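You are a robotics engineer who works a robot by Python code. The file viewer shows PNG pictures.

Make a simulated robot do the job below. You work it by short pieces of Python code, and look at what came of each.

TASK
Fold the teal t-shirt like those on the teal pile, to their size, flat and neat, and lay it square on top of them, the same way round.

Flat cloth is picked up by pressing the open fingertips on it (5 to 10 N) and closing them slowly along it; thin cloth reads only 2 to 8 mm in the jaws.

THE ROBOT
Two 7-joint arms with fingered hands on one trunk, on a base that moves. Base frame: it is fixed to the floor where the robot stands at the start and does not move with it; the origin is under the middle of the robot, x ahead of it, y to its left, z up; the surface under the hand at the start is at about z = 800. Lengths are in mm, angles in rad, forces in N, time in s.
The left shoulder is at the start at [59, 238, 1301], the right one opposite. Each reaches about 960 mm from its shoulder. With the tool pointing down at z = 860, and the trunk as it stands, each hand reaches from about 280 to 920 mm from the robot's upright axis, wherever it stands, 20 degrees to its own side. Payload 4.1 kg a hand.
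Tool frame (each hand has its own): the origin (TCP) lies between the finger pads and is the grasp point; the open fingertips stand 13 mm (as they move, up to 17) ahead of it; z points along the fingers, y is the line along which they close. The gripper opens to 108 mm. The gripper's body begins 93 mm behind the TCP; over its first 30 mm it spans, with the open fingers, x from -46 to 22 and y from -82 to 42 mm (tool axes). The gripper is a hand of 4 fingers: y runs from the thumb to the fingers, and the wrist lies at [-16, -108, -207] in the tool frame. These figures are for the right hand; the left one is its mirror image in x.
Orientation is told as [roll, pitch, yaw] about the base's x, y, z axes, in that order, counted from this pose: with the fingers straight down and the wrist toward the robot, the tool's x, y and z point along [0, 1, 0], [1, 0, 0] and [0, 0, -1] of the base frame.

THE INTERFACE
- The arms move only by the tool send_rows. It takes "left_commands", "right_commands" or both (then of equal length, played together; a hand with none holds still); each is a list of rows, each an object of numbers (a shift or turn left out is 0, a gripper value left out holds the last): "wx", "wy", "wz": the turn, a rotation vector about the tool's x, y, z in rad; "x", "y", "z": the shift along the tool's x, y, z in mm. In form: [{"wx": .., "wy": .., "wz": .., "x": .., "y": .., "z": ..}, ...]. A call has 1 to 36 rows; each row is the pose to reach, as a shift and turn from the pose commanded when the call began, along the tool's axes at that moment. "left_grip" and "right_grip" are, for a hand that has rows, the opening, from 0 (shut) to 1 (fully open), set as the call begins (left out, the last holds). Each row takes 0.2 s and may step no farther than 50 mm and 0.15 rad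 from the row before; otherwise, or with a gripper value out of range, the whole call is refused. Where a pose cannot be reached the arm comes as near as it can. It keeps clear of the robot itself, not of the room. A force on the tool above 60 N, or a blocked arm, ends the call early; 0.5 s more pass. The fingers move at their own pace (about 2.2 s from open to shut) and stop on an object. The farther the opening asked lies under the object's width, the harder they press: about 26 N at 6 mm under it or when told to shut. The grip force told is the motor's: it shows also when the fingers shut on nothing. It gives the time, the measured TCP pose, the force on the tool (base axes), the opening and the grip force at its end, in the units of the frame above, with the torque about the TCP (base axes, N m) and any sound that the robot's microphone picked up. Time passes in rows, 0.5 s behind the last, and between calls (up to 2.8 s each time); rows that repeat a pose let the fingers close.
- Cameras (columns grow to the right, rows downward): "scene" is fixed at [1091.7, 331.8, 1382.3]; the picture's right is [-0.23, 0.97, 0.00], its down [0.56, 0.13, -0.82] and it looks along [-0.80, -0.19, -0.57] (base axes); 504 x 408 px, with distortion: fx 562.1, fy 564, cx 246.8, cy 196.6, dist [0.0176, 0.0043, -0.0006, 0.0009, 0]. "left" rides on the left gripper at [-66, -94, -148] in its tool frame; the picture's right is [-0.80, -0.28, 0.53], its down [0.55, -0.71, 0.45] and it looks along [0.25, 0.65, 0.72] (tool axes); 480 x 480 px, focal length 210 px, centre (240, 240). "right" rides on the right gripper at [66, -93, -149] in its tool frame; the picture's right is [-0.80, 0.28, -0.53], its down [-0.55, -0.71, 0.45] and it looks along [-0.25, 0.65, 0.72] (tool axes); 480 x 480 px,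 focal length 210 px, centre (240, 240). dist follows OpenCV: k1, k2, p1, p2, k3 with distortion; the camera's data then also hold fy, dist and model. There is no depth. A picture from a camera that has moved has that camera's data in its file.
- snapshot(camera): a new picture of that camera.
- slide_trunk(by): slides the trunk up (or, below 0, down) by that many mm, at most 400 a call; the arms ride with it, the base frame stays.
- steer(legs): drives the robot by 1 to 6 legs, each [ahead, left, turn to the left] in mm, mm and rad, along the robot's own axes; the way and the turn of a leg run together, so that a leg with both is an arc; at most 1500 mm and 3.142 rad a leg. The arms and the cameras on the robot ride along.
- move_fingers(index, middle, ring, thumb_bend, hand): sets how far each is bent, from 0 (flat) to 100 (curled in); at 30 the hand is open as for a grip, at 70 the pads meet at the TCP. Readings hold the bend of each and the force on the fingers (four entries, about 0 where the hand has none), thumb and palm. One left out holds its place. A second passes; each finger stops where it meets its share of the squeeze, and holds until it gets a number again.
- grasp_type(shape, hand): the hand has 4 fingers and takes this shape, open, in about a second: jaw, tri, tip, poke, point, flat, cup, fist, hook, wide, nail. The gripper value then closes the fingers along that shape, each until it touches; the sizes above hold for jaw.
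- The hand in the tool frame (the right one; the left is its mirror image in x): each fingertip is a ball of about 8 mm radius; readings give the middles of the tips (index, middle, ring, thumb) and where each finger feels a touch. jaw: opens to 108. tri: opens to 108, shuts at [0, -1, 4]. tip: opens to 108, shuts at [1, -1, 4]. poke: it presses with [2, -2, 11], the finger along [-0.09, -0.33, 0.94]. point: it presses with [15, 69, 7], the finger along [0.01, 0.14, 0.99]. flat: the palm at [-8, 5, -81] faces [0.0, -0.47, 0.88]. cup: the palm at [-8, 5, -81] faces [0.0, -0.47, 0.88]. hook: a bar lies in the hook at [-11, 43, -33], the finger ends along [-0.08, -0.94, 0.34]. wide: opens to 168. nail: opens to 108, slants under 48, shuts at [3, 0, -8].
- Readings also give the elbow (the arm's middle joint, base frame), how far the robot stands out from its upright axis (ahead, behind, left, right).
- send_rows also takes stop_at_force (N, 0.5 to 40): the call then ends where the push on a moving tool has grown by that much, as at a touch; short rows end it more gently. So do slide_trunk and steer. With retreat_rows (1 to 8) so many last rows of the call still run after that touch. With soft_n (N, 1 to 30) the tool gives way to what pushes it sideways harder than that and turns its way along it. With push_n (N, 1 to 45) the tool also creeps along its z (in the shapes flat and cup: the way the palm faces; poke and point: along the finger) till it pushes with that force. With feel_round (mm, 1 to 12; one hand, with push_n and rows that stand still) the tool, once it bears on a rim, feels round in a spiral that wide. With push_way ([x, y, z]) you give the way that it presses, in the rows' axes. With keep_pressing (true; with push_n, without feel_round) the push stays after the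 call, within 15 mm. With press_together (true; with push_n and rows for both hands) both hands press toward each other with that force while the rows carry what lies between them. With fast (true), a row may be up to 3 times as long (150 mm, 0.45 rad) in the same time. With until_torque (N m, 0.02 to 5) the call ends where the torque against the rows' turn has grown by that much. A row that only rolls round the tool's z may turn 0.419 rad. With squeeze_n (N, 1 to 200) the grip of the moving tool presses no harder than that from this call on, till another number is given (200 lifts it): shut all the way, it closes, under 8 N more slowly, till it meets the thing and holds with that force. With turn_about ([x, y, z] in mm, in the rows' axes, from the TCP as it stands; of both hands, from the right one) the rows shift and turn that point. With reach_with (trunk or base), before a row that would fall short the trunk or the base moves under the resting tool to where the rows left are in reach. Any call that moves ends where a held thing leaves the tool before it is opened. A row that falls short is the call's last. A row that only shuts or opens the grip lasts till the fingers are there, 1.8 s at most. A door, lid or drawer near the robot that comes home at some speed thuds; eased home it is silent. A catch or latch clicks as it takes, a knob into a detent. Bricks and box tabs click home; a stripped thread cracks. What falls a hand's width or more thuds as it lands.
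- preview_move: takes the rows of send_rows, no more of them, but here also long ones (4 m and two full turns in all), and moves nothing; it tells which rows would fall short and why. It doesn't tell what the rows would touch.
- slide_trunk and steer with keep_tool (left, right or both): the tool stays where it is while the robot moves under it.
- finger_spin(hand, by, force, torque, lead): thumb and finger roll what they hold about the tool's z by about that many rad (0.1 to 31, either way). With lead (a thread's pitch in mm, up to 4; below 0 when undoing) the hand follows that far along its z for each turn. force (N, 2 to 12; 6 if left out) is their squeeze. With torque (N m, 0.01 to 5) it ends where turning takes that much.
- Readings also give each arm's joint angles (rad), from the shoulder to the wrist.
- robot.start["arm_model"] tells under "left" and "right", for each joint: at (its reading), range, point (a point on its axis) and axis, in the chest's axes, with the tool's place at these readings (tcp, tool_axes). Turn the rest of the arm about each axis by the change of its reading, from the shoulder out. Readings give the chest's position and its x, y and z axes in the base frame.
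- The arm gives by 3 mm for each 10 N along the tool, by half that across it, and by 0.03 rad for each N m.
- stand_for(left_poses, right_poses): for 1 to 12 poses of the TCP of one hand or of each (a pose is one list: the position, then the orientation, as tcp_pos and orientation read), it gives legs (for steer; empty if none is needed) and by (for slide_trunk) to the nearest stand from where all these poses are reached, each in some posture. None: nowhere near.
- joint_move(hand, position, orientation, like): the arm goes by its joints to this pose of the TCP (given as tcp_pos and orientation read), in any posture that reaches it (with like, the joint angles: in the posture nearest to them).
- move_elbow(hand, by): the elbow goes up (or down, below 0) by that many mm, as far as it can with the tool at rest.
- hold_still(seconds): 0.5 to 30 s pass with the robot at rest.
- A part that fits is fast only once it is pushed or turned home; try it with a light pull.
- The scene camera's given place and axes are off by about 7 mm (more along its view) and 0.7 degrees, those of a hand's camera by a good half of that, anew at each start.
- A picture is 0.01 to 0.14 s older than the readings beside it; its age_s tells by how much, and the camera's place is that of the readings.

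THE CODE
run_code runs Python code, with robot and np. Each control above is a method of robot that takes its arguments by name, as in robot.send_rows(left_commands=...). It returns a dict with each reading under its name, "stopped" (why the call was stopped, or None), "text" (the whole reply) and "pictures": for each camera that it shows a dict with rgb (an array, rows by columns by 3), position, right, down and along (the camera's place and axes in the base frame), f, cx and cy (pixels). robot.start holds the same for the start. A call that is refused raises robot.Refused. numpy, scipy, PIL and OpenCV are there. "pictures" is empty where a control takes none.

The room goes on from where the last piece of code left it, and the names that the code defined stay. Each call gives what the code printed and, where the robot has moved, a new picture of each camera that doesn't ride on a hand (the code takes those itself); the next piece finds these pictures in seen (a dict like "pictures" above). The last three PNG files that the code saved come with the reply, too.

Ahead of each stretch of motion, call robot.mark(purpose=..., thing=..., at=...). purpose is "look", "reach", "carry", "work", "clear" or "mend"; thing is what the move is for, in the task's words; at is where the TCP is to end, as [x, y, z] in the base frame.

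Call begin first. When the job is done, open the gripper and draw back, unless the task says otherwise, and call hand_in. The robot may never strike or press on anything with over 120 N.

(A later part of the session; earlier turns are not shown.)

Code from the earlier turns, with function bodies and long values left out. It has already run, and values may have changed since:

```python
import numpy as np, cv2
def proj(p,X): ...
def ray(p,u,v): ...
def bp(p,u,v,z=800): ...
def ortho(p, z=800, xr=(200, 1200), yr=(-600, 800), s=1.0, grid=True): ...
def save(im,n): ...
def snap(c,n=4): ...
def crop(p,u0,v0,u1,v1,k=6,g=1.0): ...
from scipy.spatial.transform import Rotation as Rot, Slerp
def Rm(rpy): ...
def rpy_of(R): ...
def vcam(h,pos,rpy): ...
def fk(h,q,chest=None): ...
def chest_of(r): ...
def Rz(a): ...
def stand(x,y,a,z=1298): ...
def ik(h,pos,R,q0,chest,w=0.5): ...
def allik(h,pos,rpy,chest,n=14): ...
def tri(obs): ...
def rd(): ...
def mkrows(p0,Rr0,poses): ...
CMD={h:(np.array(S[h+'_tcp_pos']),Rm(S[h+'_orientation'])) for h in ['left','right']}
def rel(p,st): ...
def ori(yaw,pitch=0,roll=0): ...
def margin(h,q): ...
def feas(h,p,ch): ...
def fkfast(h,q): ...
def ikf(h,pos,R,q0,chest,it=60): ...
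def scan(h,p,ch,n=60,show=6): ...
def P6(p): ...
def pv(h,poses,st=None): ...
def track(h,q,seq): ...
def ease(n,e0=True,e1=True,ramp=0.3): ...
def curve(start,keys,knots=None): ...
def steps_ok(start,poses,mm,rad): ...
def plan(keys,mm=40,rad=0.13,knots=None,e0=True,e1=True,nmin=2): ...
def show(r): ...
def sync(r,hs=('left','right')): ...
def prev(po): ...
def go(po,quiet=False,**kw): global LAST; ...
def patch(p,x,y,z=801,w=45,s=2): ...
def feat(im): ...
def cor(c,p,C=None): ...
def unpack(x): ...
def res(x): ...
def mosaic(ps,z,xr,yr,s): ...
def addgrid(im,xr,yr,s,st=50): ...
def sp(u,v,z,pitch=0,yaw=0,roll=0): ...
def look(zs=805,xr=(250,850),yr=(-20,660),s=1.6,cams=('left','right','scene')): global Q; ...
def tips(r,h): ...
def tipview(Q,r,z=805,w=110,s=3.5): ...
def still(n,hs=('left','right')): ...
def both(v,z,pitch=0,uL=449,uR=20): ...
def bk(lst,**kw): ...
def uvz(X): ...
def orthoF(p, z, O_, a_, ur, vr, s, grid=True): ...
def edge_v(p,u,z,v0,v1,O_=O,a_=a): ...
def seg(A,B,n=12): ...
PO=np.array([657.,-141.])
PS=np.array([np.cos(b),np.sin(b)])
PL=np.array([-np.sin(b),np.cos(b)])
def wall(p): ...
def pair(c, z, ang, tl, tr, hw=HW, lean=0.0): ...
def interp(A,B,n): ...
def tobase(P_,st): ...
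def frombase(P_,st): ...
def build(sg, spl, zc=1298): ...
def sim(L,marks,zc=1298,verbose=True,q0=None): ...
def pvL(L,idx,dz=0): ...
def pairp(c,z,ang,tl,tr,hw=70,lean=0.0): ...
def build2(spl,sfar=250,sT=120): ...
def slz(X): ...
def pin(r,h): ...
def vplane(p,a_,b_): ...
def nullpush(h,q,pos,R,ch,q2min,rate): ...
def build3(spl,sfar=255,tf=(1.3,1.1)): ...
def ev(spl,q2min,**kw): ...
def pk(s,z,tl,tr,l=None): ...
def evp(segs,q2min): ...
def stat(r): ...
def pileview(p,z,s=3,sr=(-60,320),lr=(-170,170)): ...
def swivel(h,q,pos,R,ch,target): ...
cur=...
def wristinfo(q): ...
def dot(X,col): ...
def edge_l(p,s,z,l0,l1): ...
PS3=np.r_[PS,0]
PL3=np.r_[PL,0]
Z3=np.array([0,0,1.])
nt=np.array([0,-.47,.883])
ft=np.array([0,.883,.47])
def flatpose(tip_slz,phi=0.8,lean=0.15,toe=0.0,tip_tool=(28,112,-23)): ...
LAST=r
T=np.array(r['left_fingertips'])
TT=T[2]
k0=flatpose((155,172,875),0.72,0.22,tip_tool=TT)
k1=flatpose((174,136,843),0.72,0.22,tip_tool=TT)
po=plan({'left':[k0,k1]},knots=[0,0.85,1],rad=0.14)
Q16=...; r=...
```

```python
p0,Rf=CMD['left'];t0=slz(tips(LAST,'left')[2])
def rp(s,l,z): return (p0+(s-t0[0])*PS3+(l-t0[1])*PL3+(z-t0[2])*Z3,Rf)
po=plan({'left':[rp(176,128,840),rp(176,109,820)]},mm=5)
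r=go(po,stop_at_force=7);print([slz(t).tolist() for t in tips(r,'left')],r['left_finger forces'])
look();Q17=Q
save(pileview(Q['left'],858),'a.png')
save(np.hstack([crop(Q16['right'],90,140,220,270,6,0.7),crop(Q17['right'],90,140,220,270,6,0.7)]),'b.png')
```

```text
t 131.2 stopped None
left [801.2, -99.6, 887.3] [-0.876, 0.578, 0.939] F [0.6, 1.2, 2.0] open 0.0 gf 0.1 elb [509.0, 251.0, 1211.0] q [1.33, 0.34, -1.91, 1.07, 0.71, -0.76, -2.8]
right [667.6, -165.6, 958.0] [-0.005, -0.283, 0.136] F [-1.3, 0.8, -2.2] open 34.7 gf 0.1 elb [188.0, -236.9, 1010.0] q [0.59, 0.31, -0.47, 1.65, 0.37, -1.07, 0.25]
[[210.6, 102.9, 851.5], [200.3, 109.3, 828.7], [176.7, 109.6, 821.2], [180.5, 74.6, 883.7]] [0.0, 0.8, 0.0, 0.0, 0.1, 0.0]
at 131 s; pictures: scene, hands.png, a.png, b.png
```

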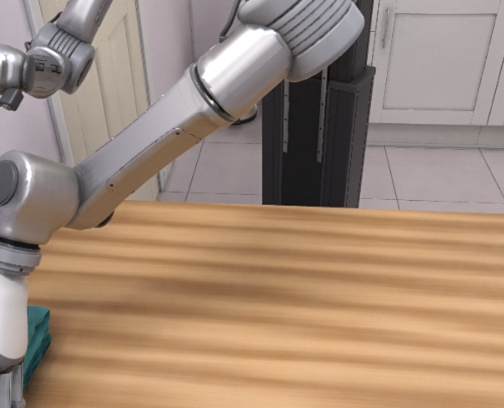

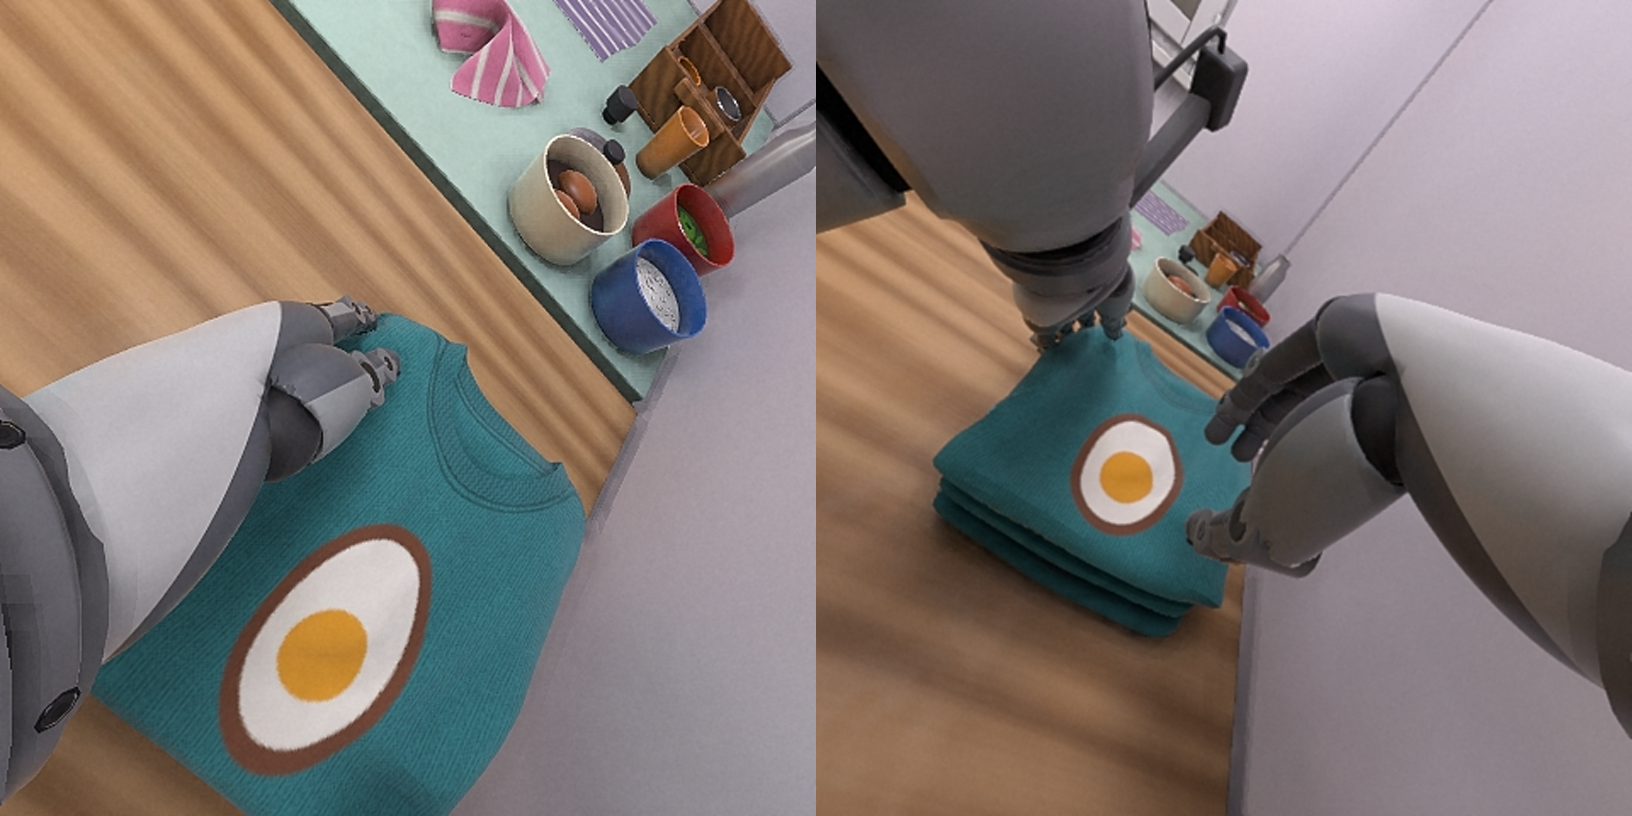

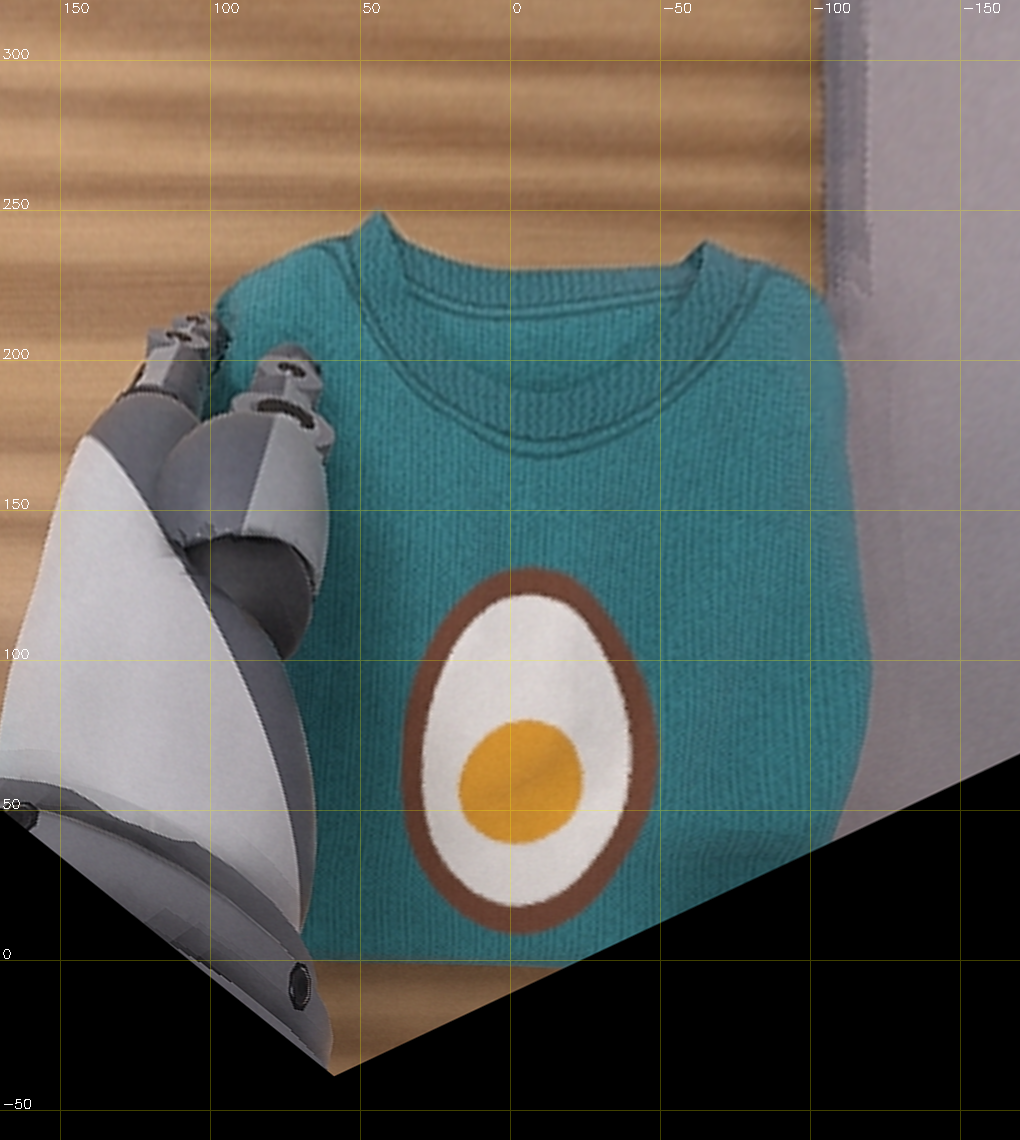

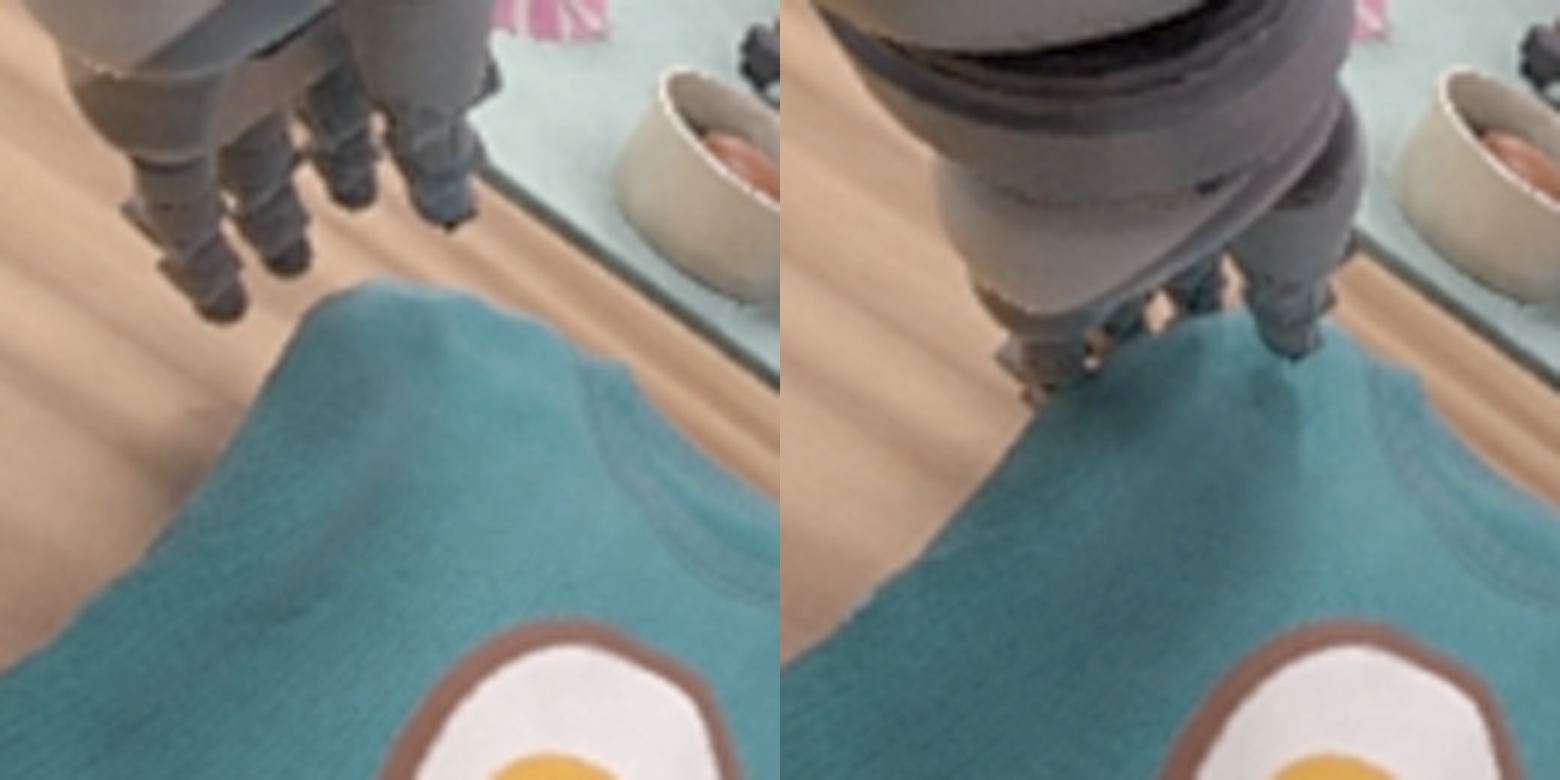

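```python
po=plan({'left':[rp(176,122,821),rp(172,152,835)]},mm=7)
r=go(po);print([slz(t).tolist() for t in tips(r,'left')],r['left_finger forces'])
look();Q18=Q
save(pileview(Q['left'],858),'a.png')
save(np.hstack([crop(Q16['right'],90,140,220,270,6,0.7),crop(Q18['right'],90,140,220,270,6,0.7)]),'b.png')
for nm,p in [('before',Q16['right']),('now',Q18['right'])]: print(nm,[float(edge_l(p,s,865,70,170)) for s in range(10,230,20)])
```

```text
t 133.2 stopped None
left [791.0, -58.0, 901.6] [-0.878, 0.583, 0.937] F [1.1, 0.0, 0.0] open 0.0 gf 0.0 elb [525.0, 301.0, 1232.0] q [1.34, 0.48, -1.9, 1.28, 0.62, -0.81, -2.72]
right [667.6, -165.3, 958.0] [-0.005, -0.283, 0.136] F [-1.7, 1.4, -2.1] open 34.7 gf 0.0 elb [188.0, -236.9, 1010.0] q [0.59, 0.31, -0.47, 1.65, 0.37, -1.07, 0.25]
[[206.2, 145.3, 865.2], [195.6, 150.8, 842.2], [172.2, 151.9, 835.0], [176.2, 117.2, 897.6]] [0.1, 0.0, 0.0, 0.0, 0.0, 0.1]
before [96.75, 96.0, 95.5, 95.0, 98.0, 101.25, 105.75, 109.75, 112.25, 108.5, 93.75]
now [97.25, 96.75, 96.0, 95.5, 97.75, 101.25, 105.0, 106.0, 104.25, 100.75, 90.0]
at 133 s; pictures: scene, hands.png, a.png, b.png
```

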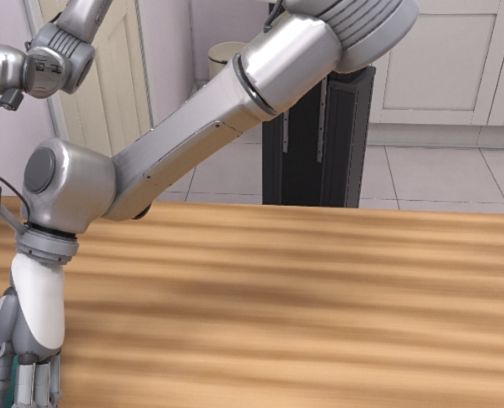

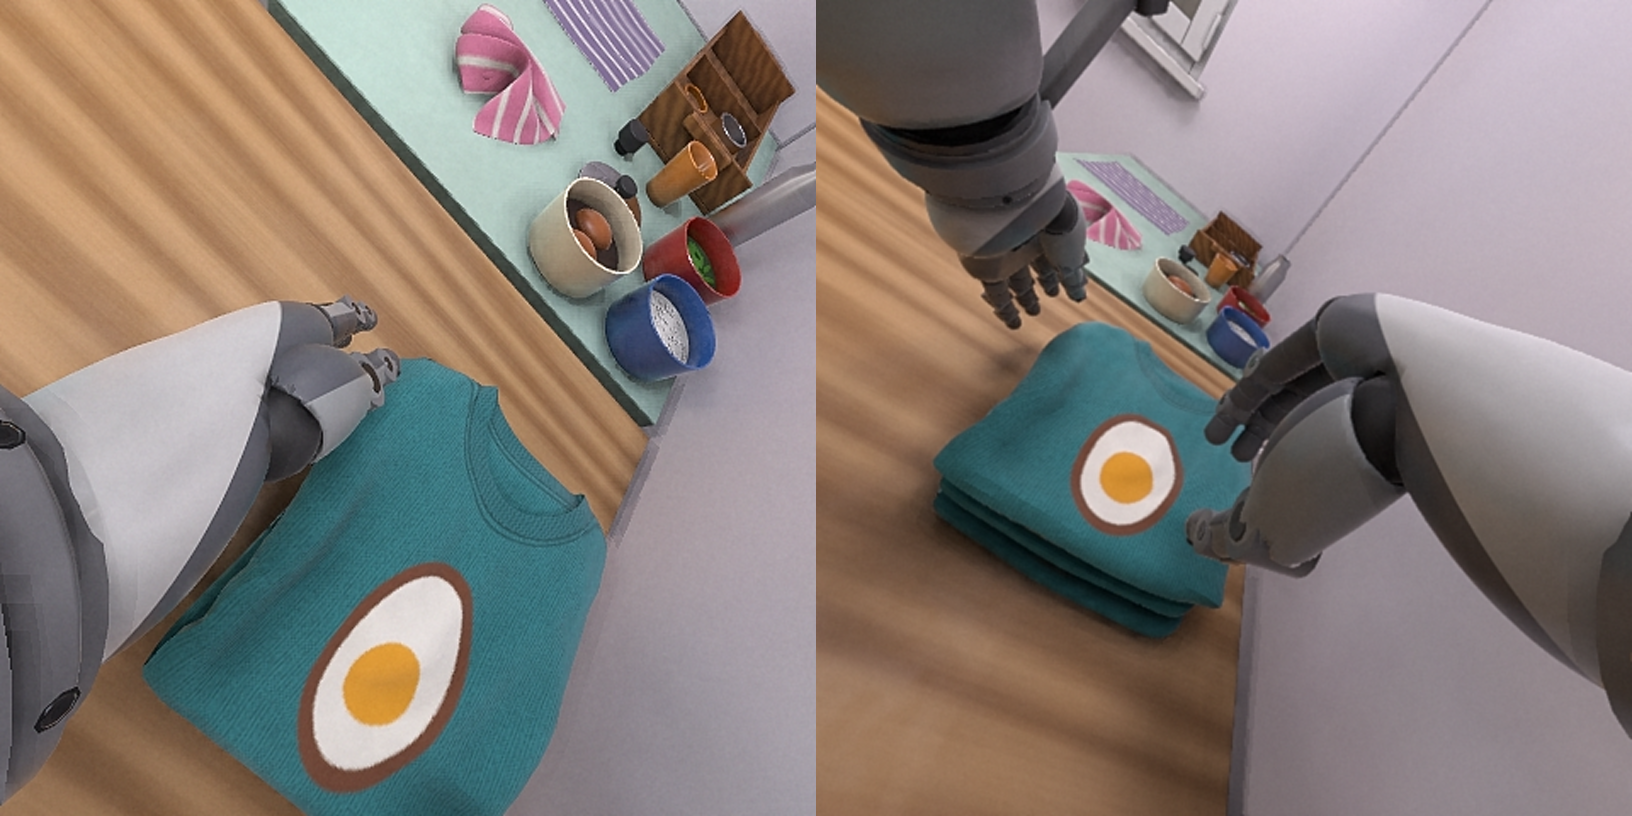

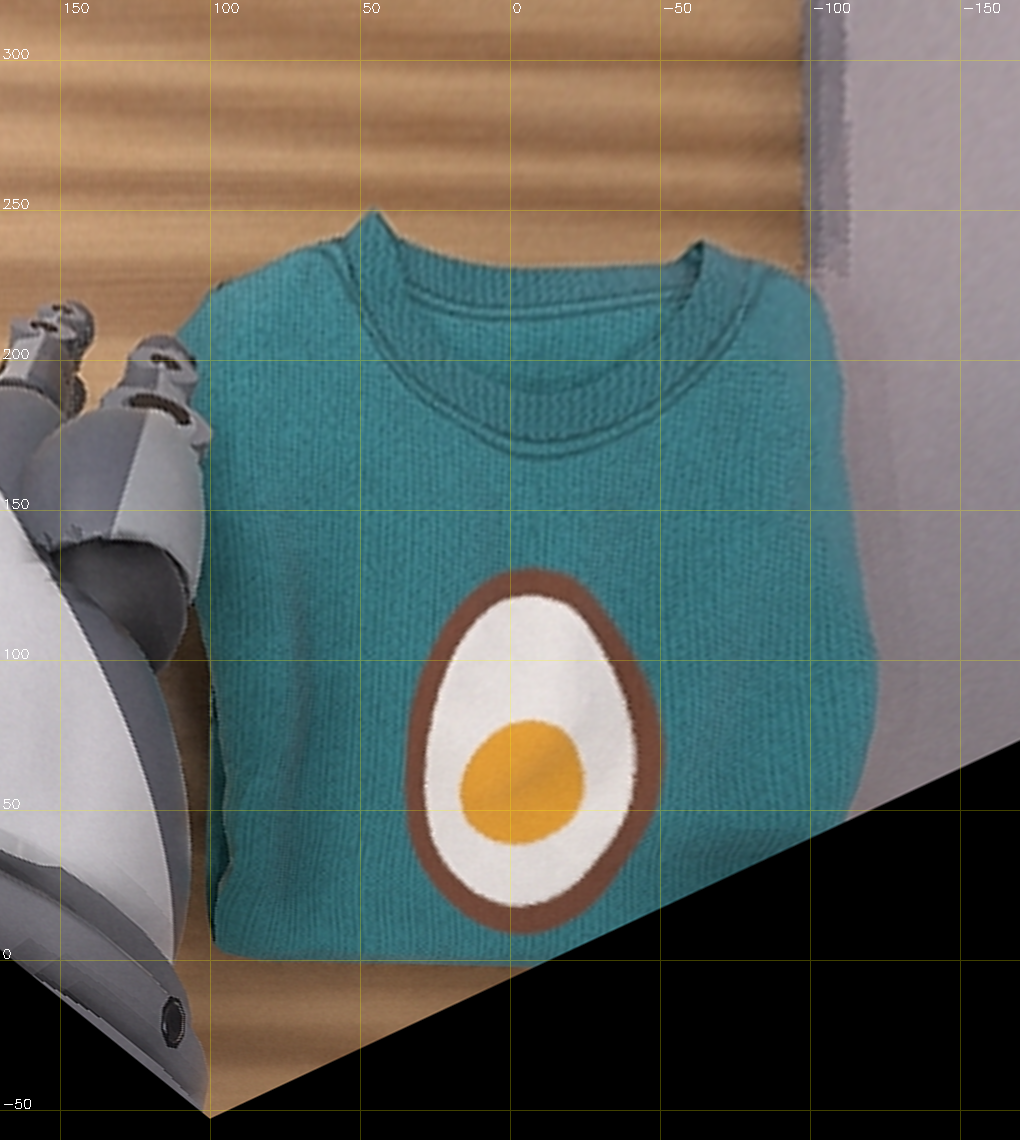

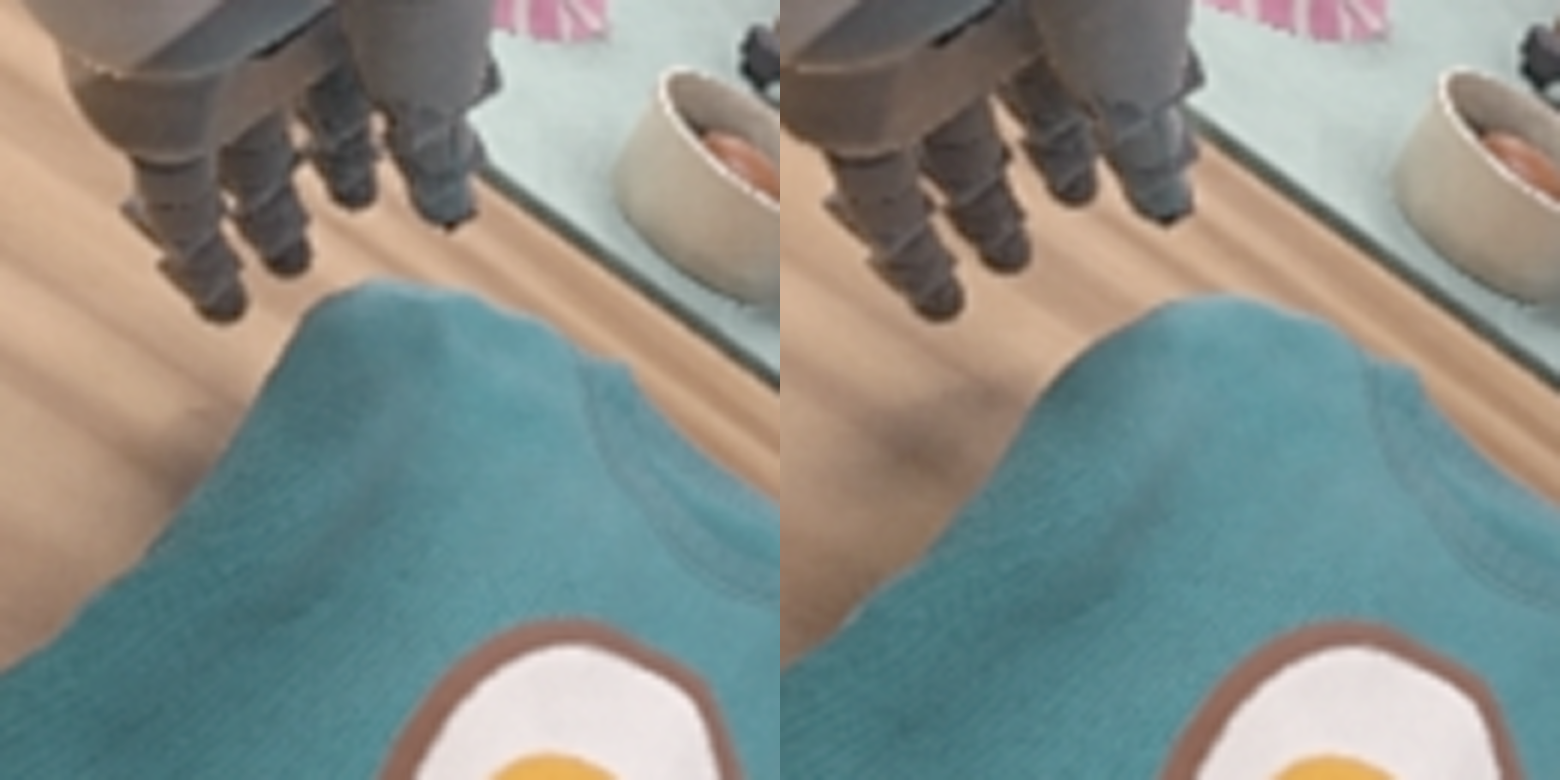

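```python
look()
print(Q.keys())
from PIL import Image
for k in Q:
    Image.fromarray(Q[k]['rgb']).resize((Q[k]['rgb'].shape[1]*2,Q[k]['rgb'].shape[0]*2),Image.LANCZOS).save(f'now_{k}.png')
print(CMD)
```

```text
dict_keys(['left', 'right', 'scene'])
{'left': (array([790.38586919, -57.53137861, 901.5974724 ]), array([[-0.76445324,  0.49353134,  0.4147747 ],
       [ 0.03910905,  0.67769883, -0.73429883],
       [-0.64349182, -0.54511568, -0.53737061]])), 'right': (array([ 667.5, -165.8,  957.9]), array([[-0.13419616,  0.95135559,  0.2773336 ],
       [ 0.99094316,  0.130188  ,  0.03290507],
       [-0.00480109,  0.27923757, -0.96021005]]))}
at 133 s; pictures: now_left.png, now_right.png, now_scene.png
```

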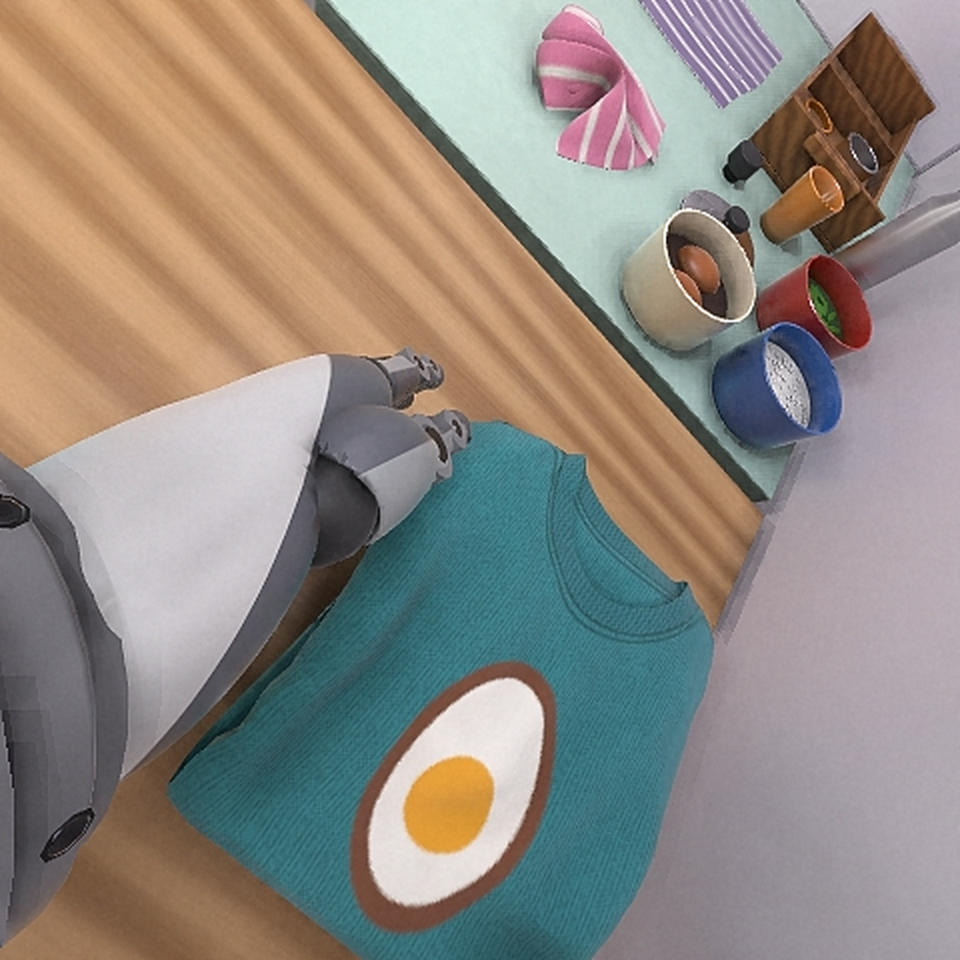

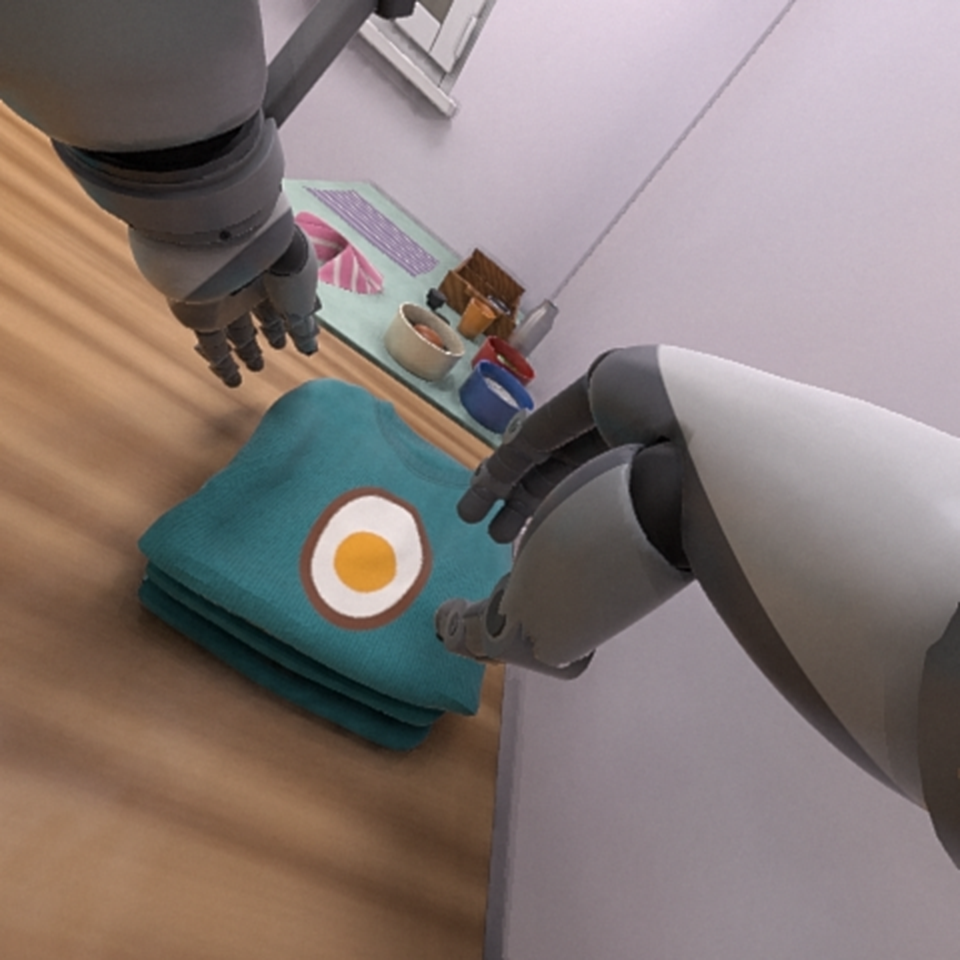

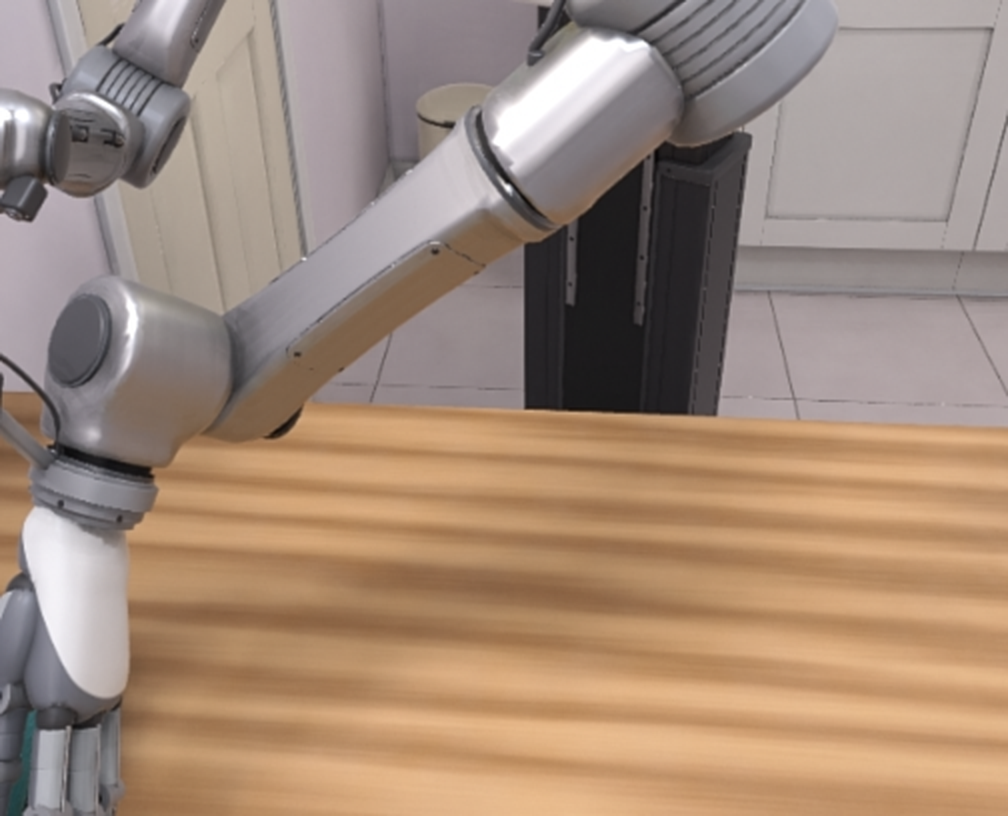

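```python
import inspect
ims=[]
for k in ('left','right'):
    im=np.ascontiguousarray(pileview(Q[k],862)).copy()
    print(im.shape)
    # rectangle of pile: s 0..246, l -98..99 ; assume rows: s from top (320) down; cols: l from +170 to -170
    def px(s,l): return (int((170-l)*3),int((320-s)*3))
    cv2.rectangle(im,px(246,99),px(0,-98),(255,0,0),1)
    ims.append(im)
Image.fromarray(np.hstack(ims)).save('ortho.png')
for k in ('left','right'):
    print(k,Q[k]['position'],slz(Q[k]['position']))
```

```text
(1140, 1020, 3)
(1140, 1020, 3)
left [ 729.8625236   -11.82857683 1070.09420932] [  89.9  117.9 1070.1]
right [ 533.49108958 -120.12922283 1071.45545741] [-119.5   37.7 1071.5]
at 133 s; pictures: none, as the robot has not moved
```

View ortho.png

```text
The path ortho.png is not an absolute path, it should start with `/`. Maybe you meant /ortho.png?
```

```python
import os
Image.fromarray(np.hstack(ims)).resize((1530,855),Image.LANCZOS).save('ortho2.png')
print(os.getcwd())
```

```text
/workdir/runs/start0
at 133 s; pictures: ortho2.png
```

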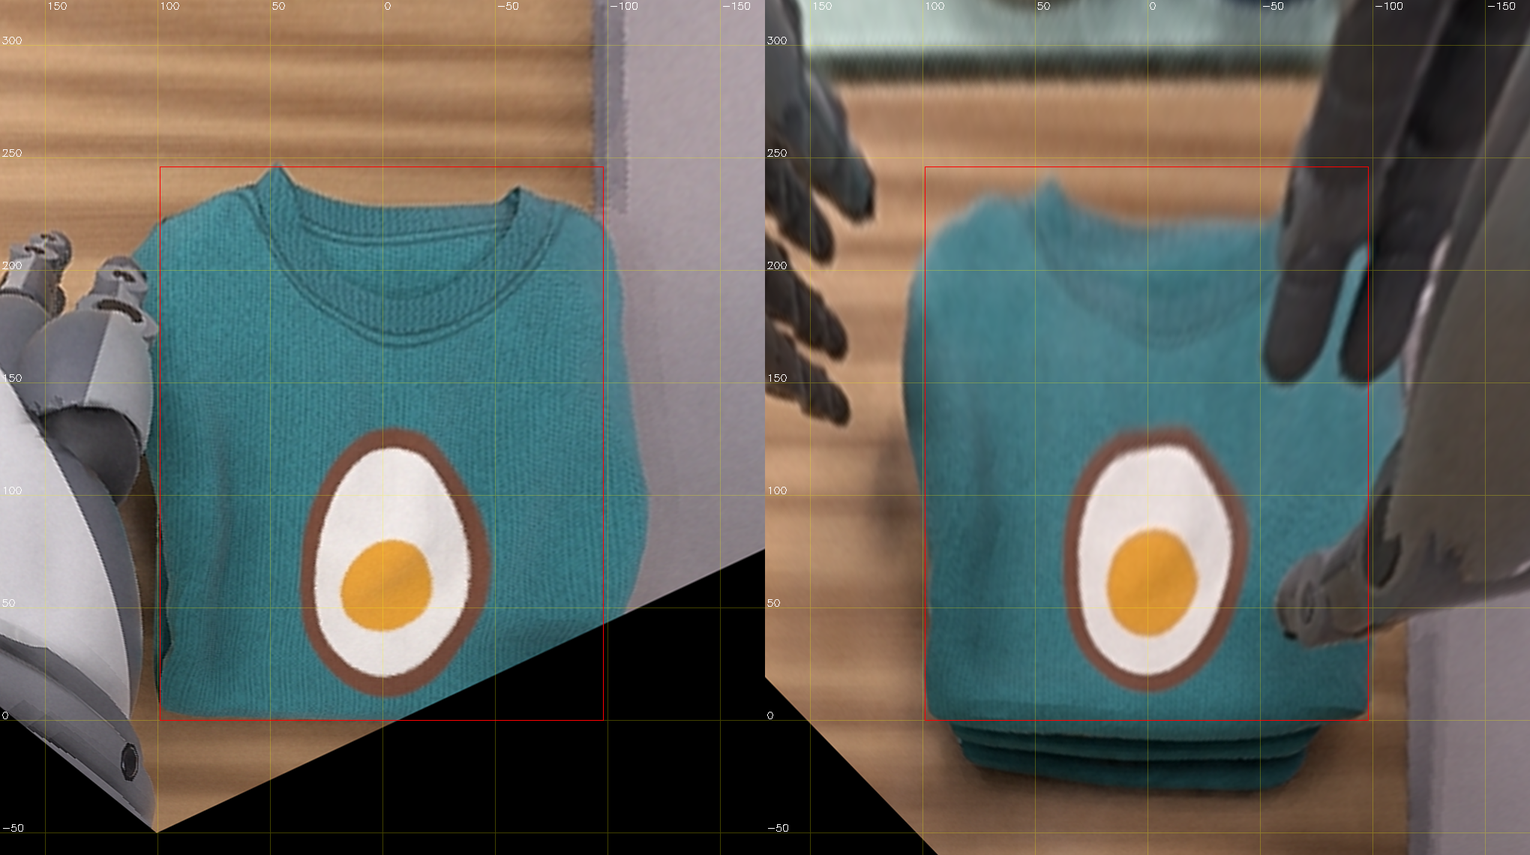

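```python
T=np.array(LAST['left_fingertips'])
print('ft,nt',ft,nt)
def show_h(P):
    p,R=P
    for nme,t in zip(['idx','mid','ring','thumb'],T):
        X=p+R@t
        out=[slz(X)]
        if nme!='thumb':
            for d in (30,60):
                out.append(slz(p+R@(t-d*np.array(ft))))
        print(nme,out)
for a in [(172,152,835),(162,126,842),(162,108,820)]:
    print(a);show_h(rp(*a))
```

```text
ft,nt [0.    0.883 0.47 ] [ 0.    -0.47   0.883]
(172, 152, 835)
idx [array([205.5, 146.2, 865.9]), array([185.7, 141.3, 887.9]), array([165.9, 136.4, 910. ])]
mid [array([195. , 151.8, 842.9]), array([175.2, 146.9, 865. ]), array([155.4, 142. , 887. ])]
ring [array([171.6, 152.9, 835.7]), array([151.8, 148. , 857.7]), array([132. , 143.1, 879.7])]
thumb [array([175.5, 117.9, 898.1])]
(162, 126, 842)
idx [array([195.5, 120.2, 872.9]), array([175.7, 115.3, 894.9]), array([155.9, 110.4, 917. ])]
mid [array([185. , 125.8, 849.9]), array([165.2, 120.9, 872. ]), array([145.4, 116. , 894. ])]
ring [array([161.6, 126.9, 842.7]), array([141.8, 122. , 864.7]), array([122. , 117.1, 886.7])]
thumb [array([165.5,  91.9, 905.1])]
(162, 108, 820)
idx [array([195.5, 102.2, 850.9]), array([175.7,  97.3, 872.9]), array([155.9,  92.4, 895. ])]
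mid [array([185. , 107.8, 827.9]), array([165.2, 102.9, 850. ]), array([145.4,  98. , 872. ])]
ring [array([161.6, 108.9, 820.7]), array([141.8, 104. , 842.7]), array([122. ,  99.1, 864.7])]
thumb [array([165.5,  73.9, 883.1])]
at 133 s; pictures: none, as the robot has not moved
```

```python
robot.mark(purpose='work',thing='teal t-shirt (square its left edge with the pile)',at=rp(160,108,821)[0].round().tolist())
po=plan({'left':[rp(163,130,845),rp(160,116,837),rp(160,108,821)]},mm=8,rad=0.1)
prev(po)
r=go(po,stop_at_force=7)
print([slz(x) for x in tips(r,'left')],r['left_finger forces'])
look();Q19=Q
def side(Qs,name,box=(40,150,280,390),k='right',sc=3):
    Image.fromarray(np.hstack([np.array(Image.fromarray(q[k]['rgb']).crop(box).resize(((box[2]-box[0])*sc,(box[3]-box[1])*sc),Image.LANCZOS)) for q in Qs])).save(name)
side([Q18,Q19],'cmp.png')
```

```text
10 rows ['every row is in reach']
t 136.5 stopped None
left [785.1, -102.7, 888.4] [-0.876, 0.578, 0.939] F [-0.4, 1.8, 0.8] open 0.0 gf 0.1 elb [511.0, 255.0, 1215.0] q [1.33, 0.35, -1.9, 1.13, 0.68, -0.8, -2.75]
right [667.6, -165.5, 957.9] [-0.005, -0.283, 0.136] F [-1.5, 1.2, -1.7] open 34.7 gf 0.1 elb [188.0, -236.9, 1010.0] q [0.59, 0.31, -0.47, 1.65, 0.37, -1.07, 0.25]
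[array([194.2, 102.1, 852.6]), array([184.4, 108.3, 830.7]), array([160.3, 108.8, 822.3]), array([164.1,  73.8, 884.8])] [0.1, 1.1, 0.1, 0.1, 0.1, 0.0]
at 137 s; pictures: scene, hands.png, cmp.png
```

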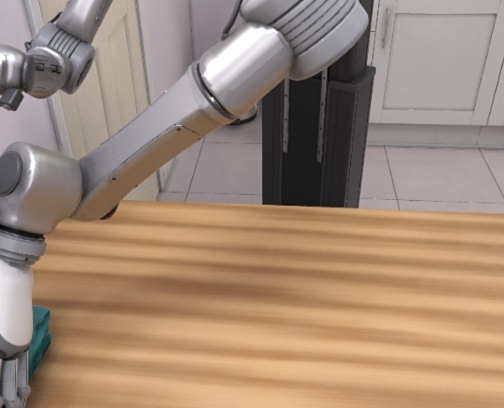

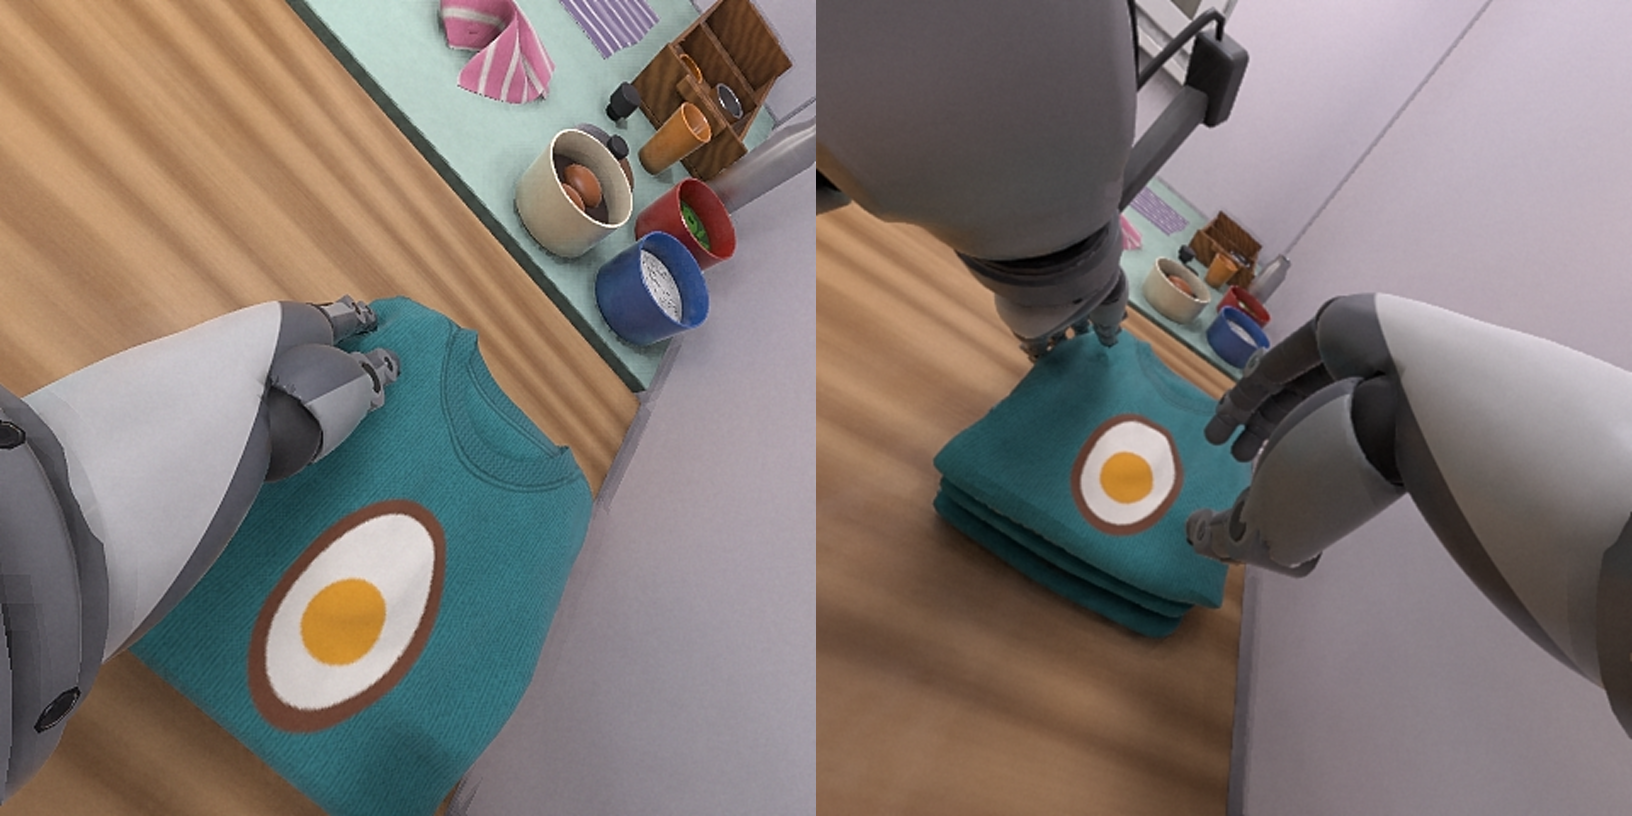

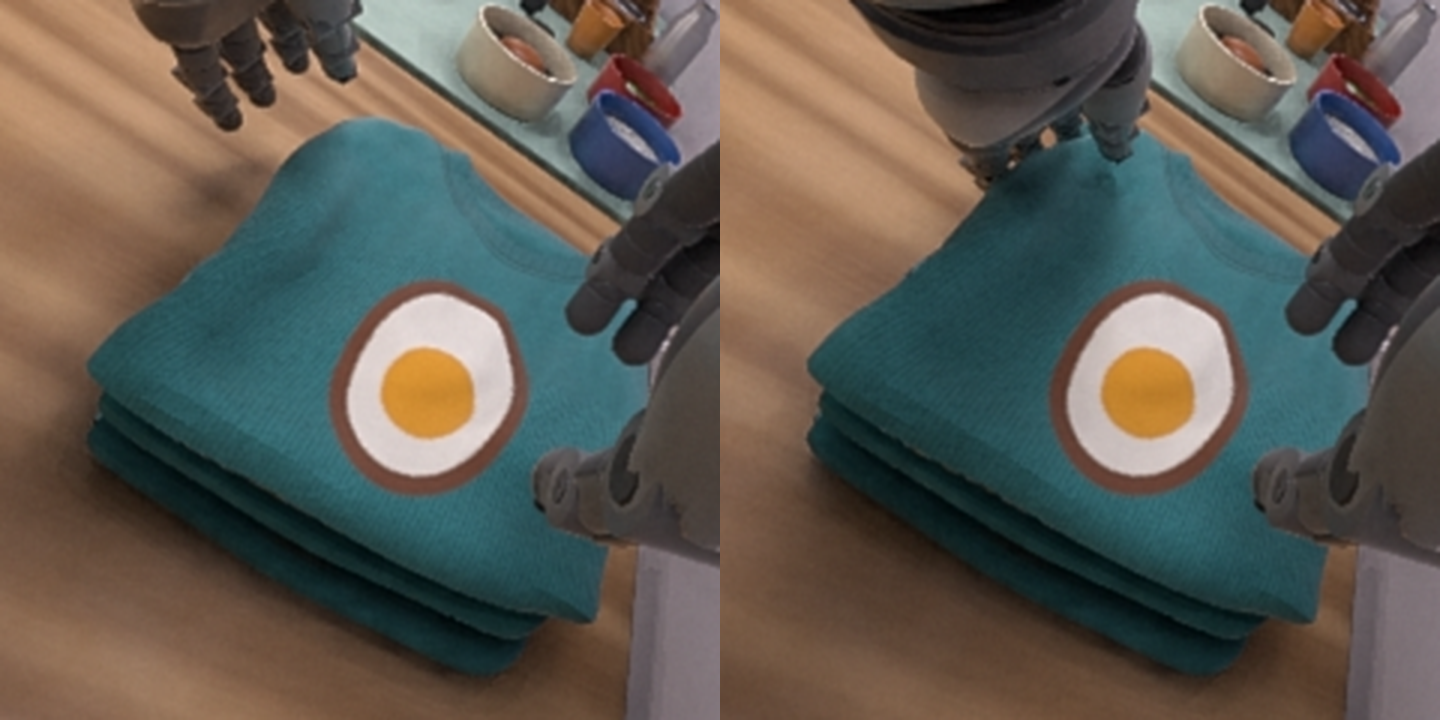

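```python
pv=np.r_[PO+170*PS+108*PL,827]
def leanpose(P,a,d=np.zeros(3)):
    A=Rot.from_rotvec(PS3*a).as_matrix();return (pv+A@(P[0]-pv)+d,A@P[1])
P1=leanpose(CMD['left'],0.15,-0.5*PL3+2*Z3)
show_h(P1)
P2=(P1[0]+25*PL3+2*Z3,P1[1])
P3=(P1[0]+62*PL3+45*Z3-10*PS3,P1[1])
po1=plan({'left':[P1]},mm=6,rad=0.05);prev(po1)
r=go(po1,stop_at_force=7)
print(r['left_finger forces'])
look();Q20=Q
robot.mark(purpose='clear',thing='teal t-shirt',at=P3[0].round().tolist())
po=plan({'left':[P2,P3]},mm=20,rad=0.1);prev(po)
r=go(po)
look();Q21=Q
side([Q18,Q20,Q21],'cmp.png',sc=2)
for q in (Q18,Q21): print([edge_l(q['right'],s,865,60,130) for s in range(10,230,20)])
```

```text
idx [array([193.5,  98.1, 852.8]), array([173.7,  89.9, 873.8]), array([153.9,  81.8, 894.9])]
mid [array([183. , 107.1, 830.9]), array([163.2,  98.9, 851.9]), array([143.4,  90.7, 873. ])]
ring [array([159.6, 109.2, 823.9]), array([139.8, 101.1, 844.9]), array([120. ,  92.9, 866. ])]
thumb [array([163.5,  65.2, 880.3])]
4 rows ['every row is in reach']
t 137.8 stopped None
left [786.2, -112.1, 876.3] [-0.757, 0.469, 0.997] F [0.9, 2.2, 0.2] open 0.0 gf 0.2 elb [496.0, 214.0, 1215.0] q [1.37, 0.24, -1.94, 1.0, 0.89, -0.86, -2.95]
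right [667.6, -165.8, 957.9] [-0.005, -0.283, 0.136] F [-1.9, 1.3, -1.8] open 34.7 gf 0.0 elb [188.0, -236.9, 1010.0] q [0.59, 0.31, -0.47, 1.65, 0.37, -1.07, 0.25]
[0.0, 0.4, 0.0, 0.1, 0.0, 0.0]
6 rows ['every row is in reach']
t 139.6 stopped None
left [767.6, -51.6, 921.3] [-0.759, 0.471, 0.997] F [0.1, -0.7, 0.1] open 0.0 gf 0.1 elb [530.0, 290.0, 1268.0] q [1.43, 0.49, -1.93, 1.41, 0.77, -0.96, -2.81]
right [667.5, -165.6, 957.9] [-0.005, -0.283, 0.136] F [-1.5, 1.6, -2.0] open 34.7 gf 0.0 elb [188.0, -236.9, 1010.0] q [0.59, 0.31, -0.47, 1.65, 0.37, -1.07, 0.25]
[np.float64(97.25), np.float64(96.75), np.float64(96.0), np.float64(95.5), np.float64(97.75), np.float64(101.25), np.float64(105.0), np.float64(106.0), np.float64(104.25), np.float64(100.75), np.float64(90.0)]
[np.float64(95.75), np.float64(95.0), np.float64(94.25), np.float64(93.5), np.float64(95.75), np.float64(98.5), np.float64(101.0), np.float64(101.5), np.float64(99.0), np.float64(95.75), np.float64(84.25)]
at 140 s; pictures: scene, hands.png, cmp.png
```

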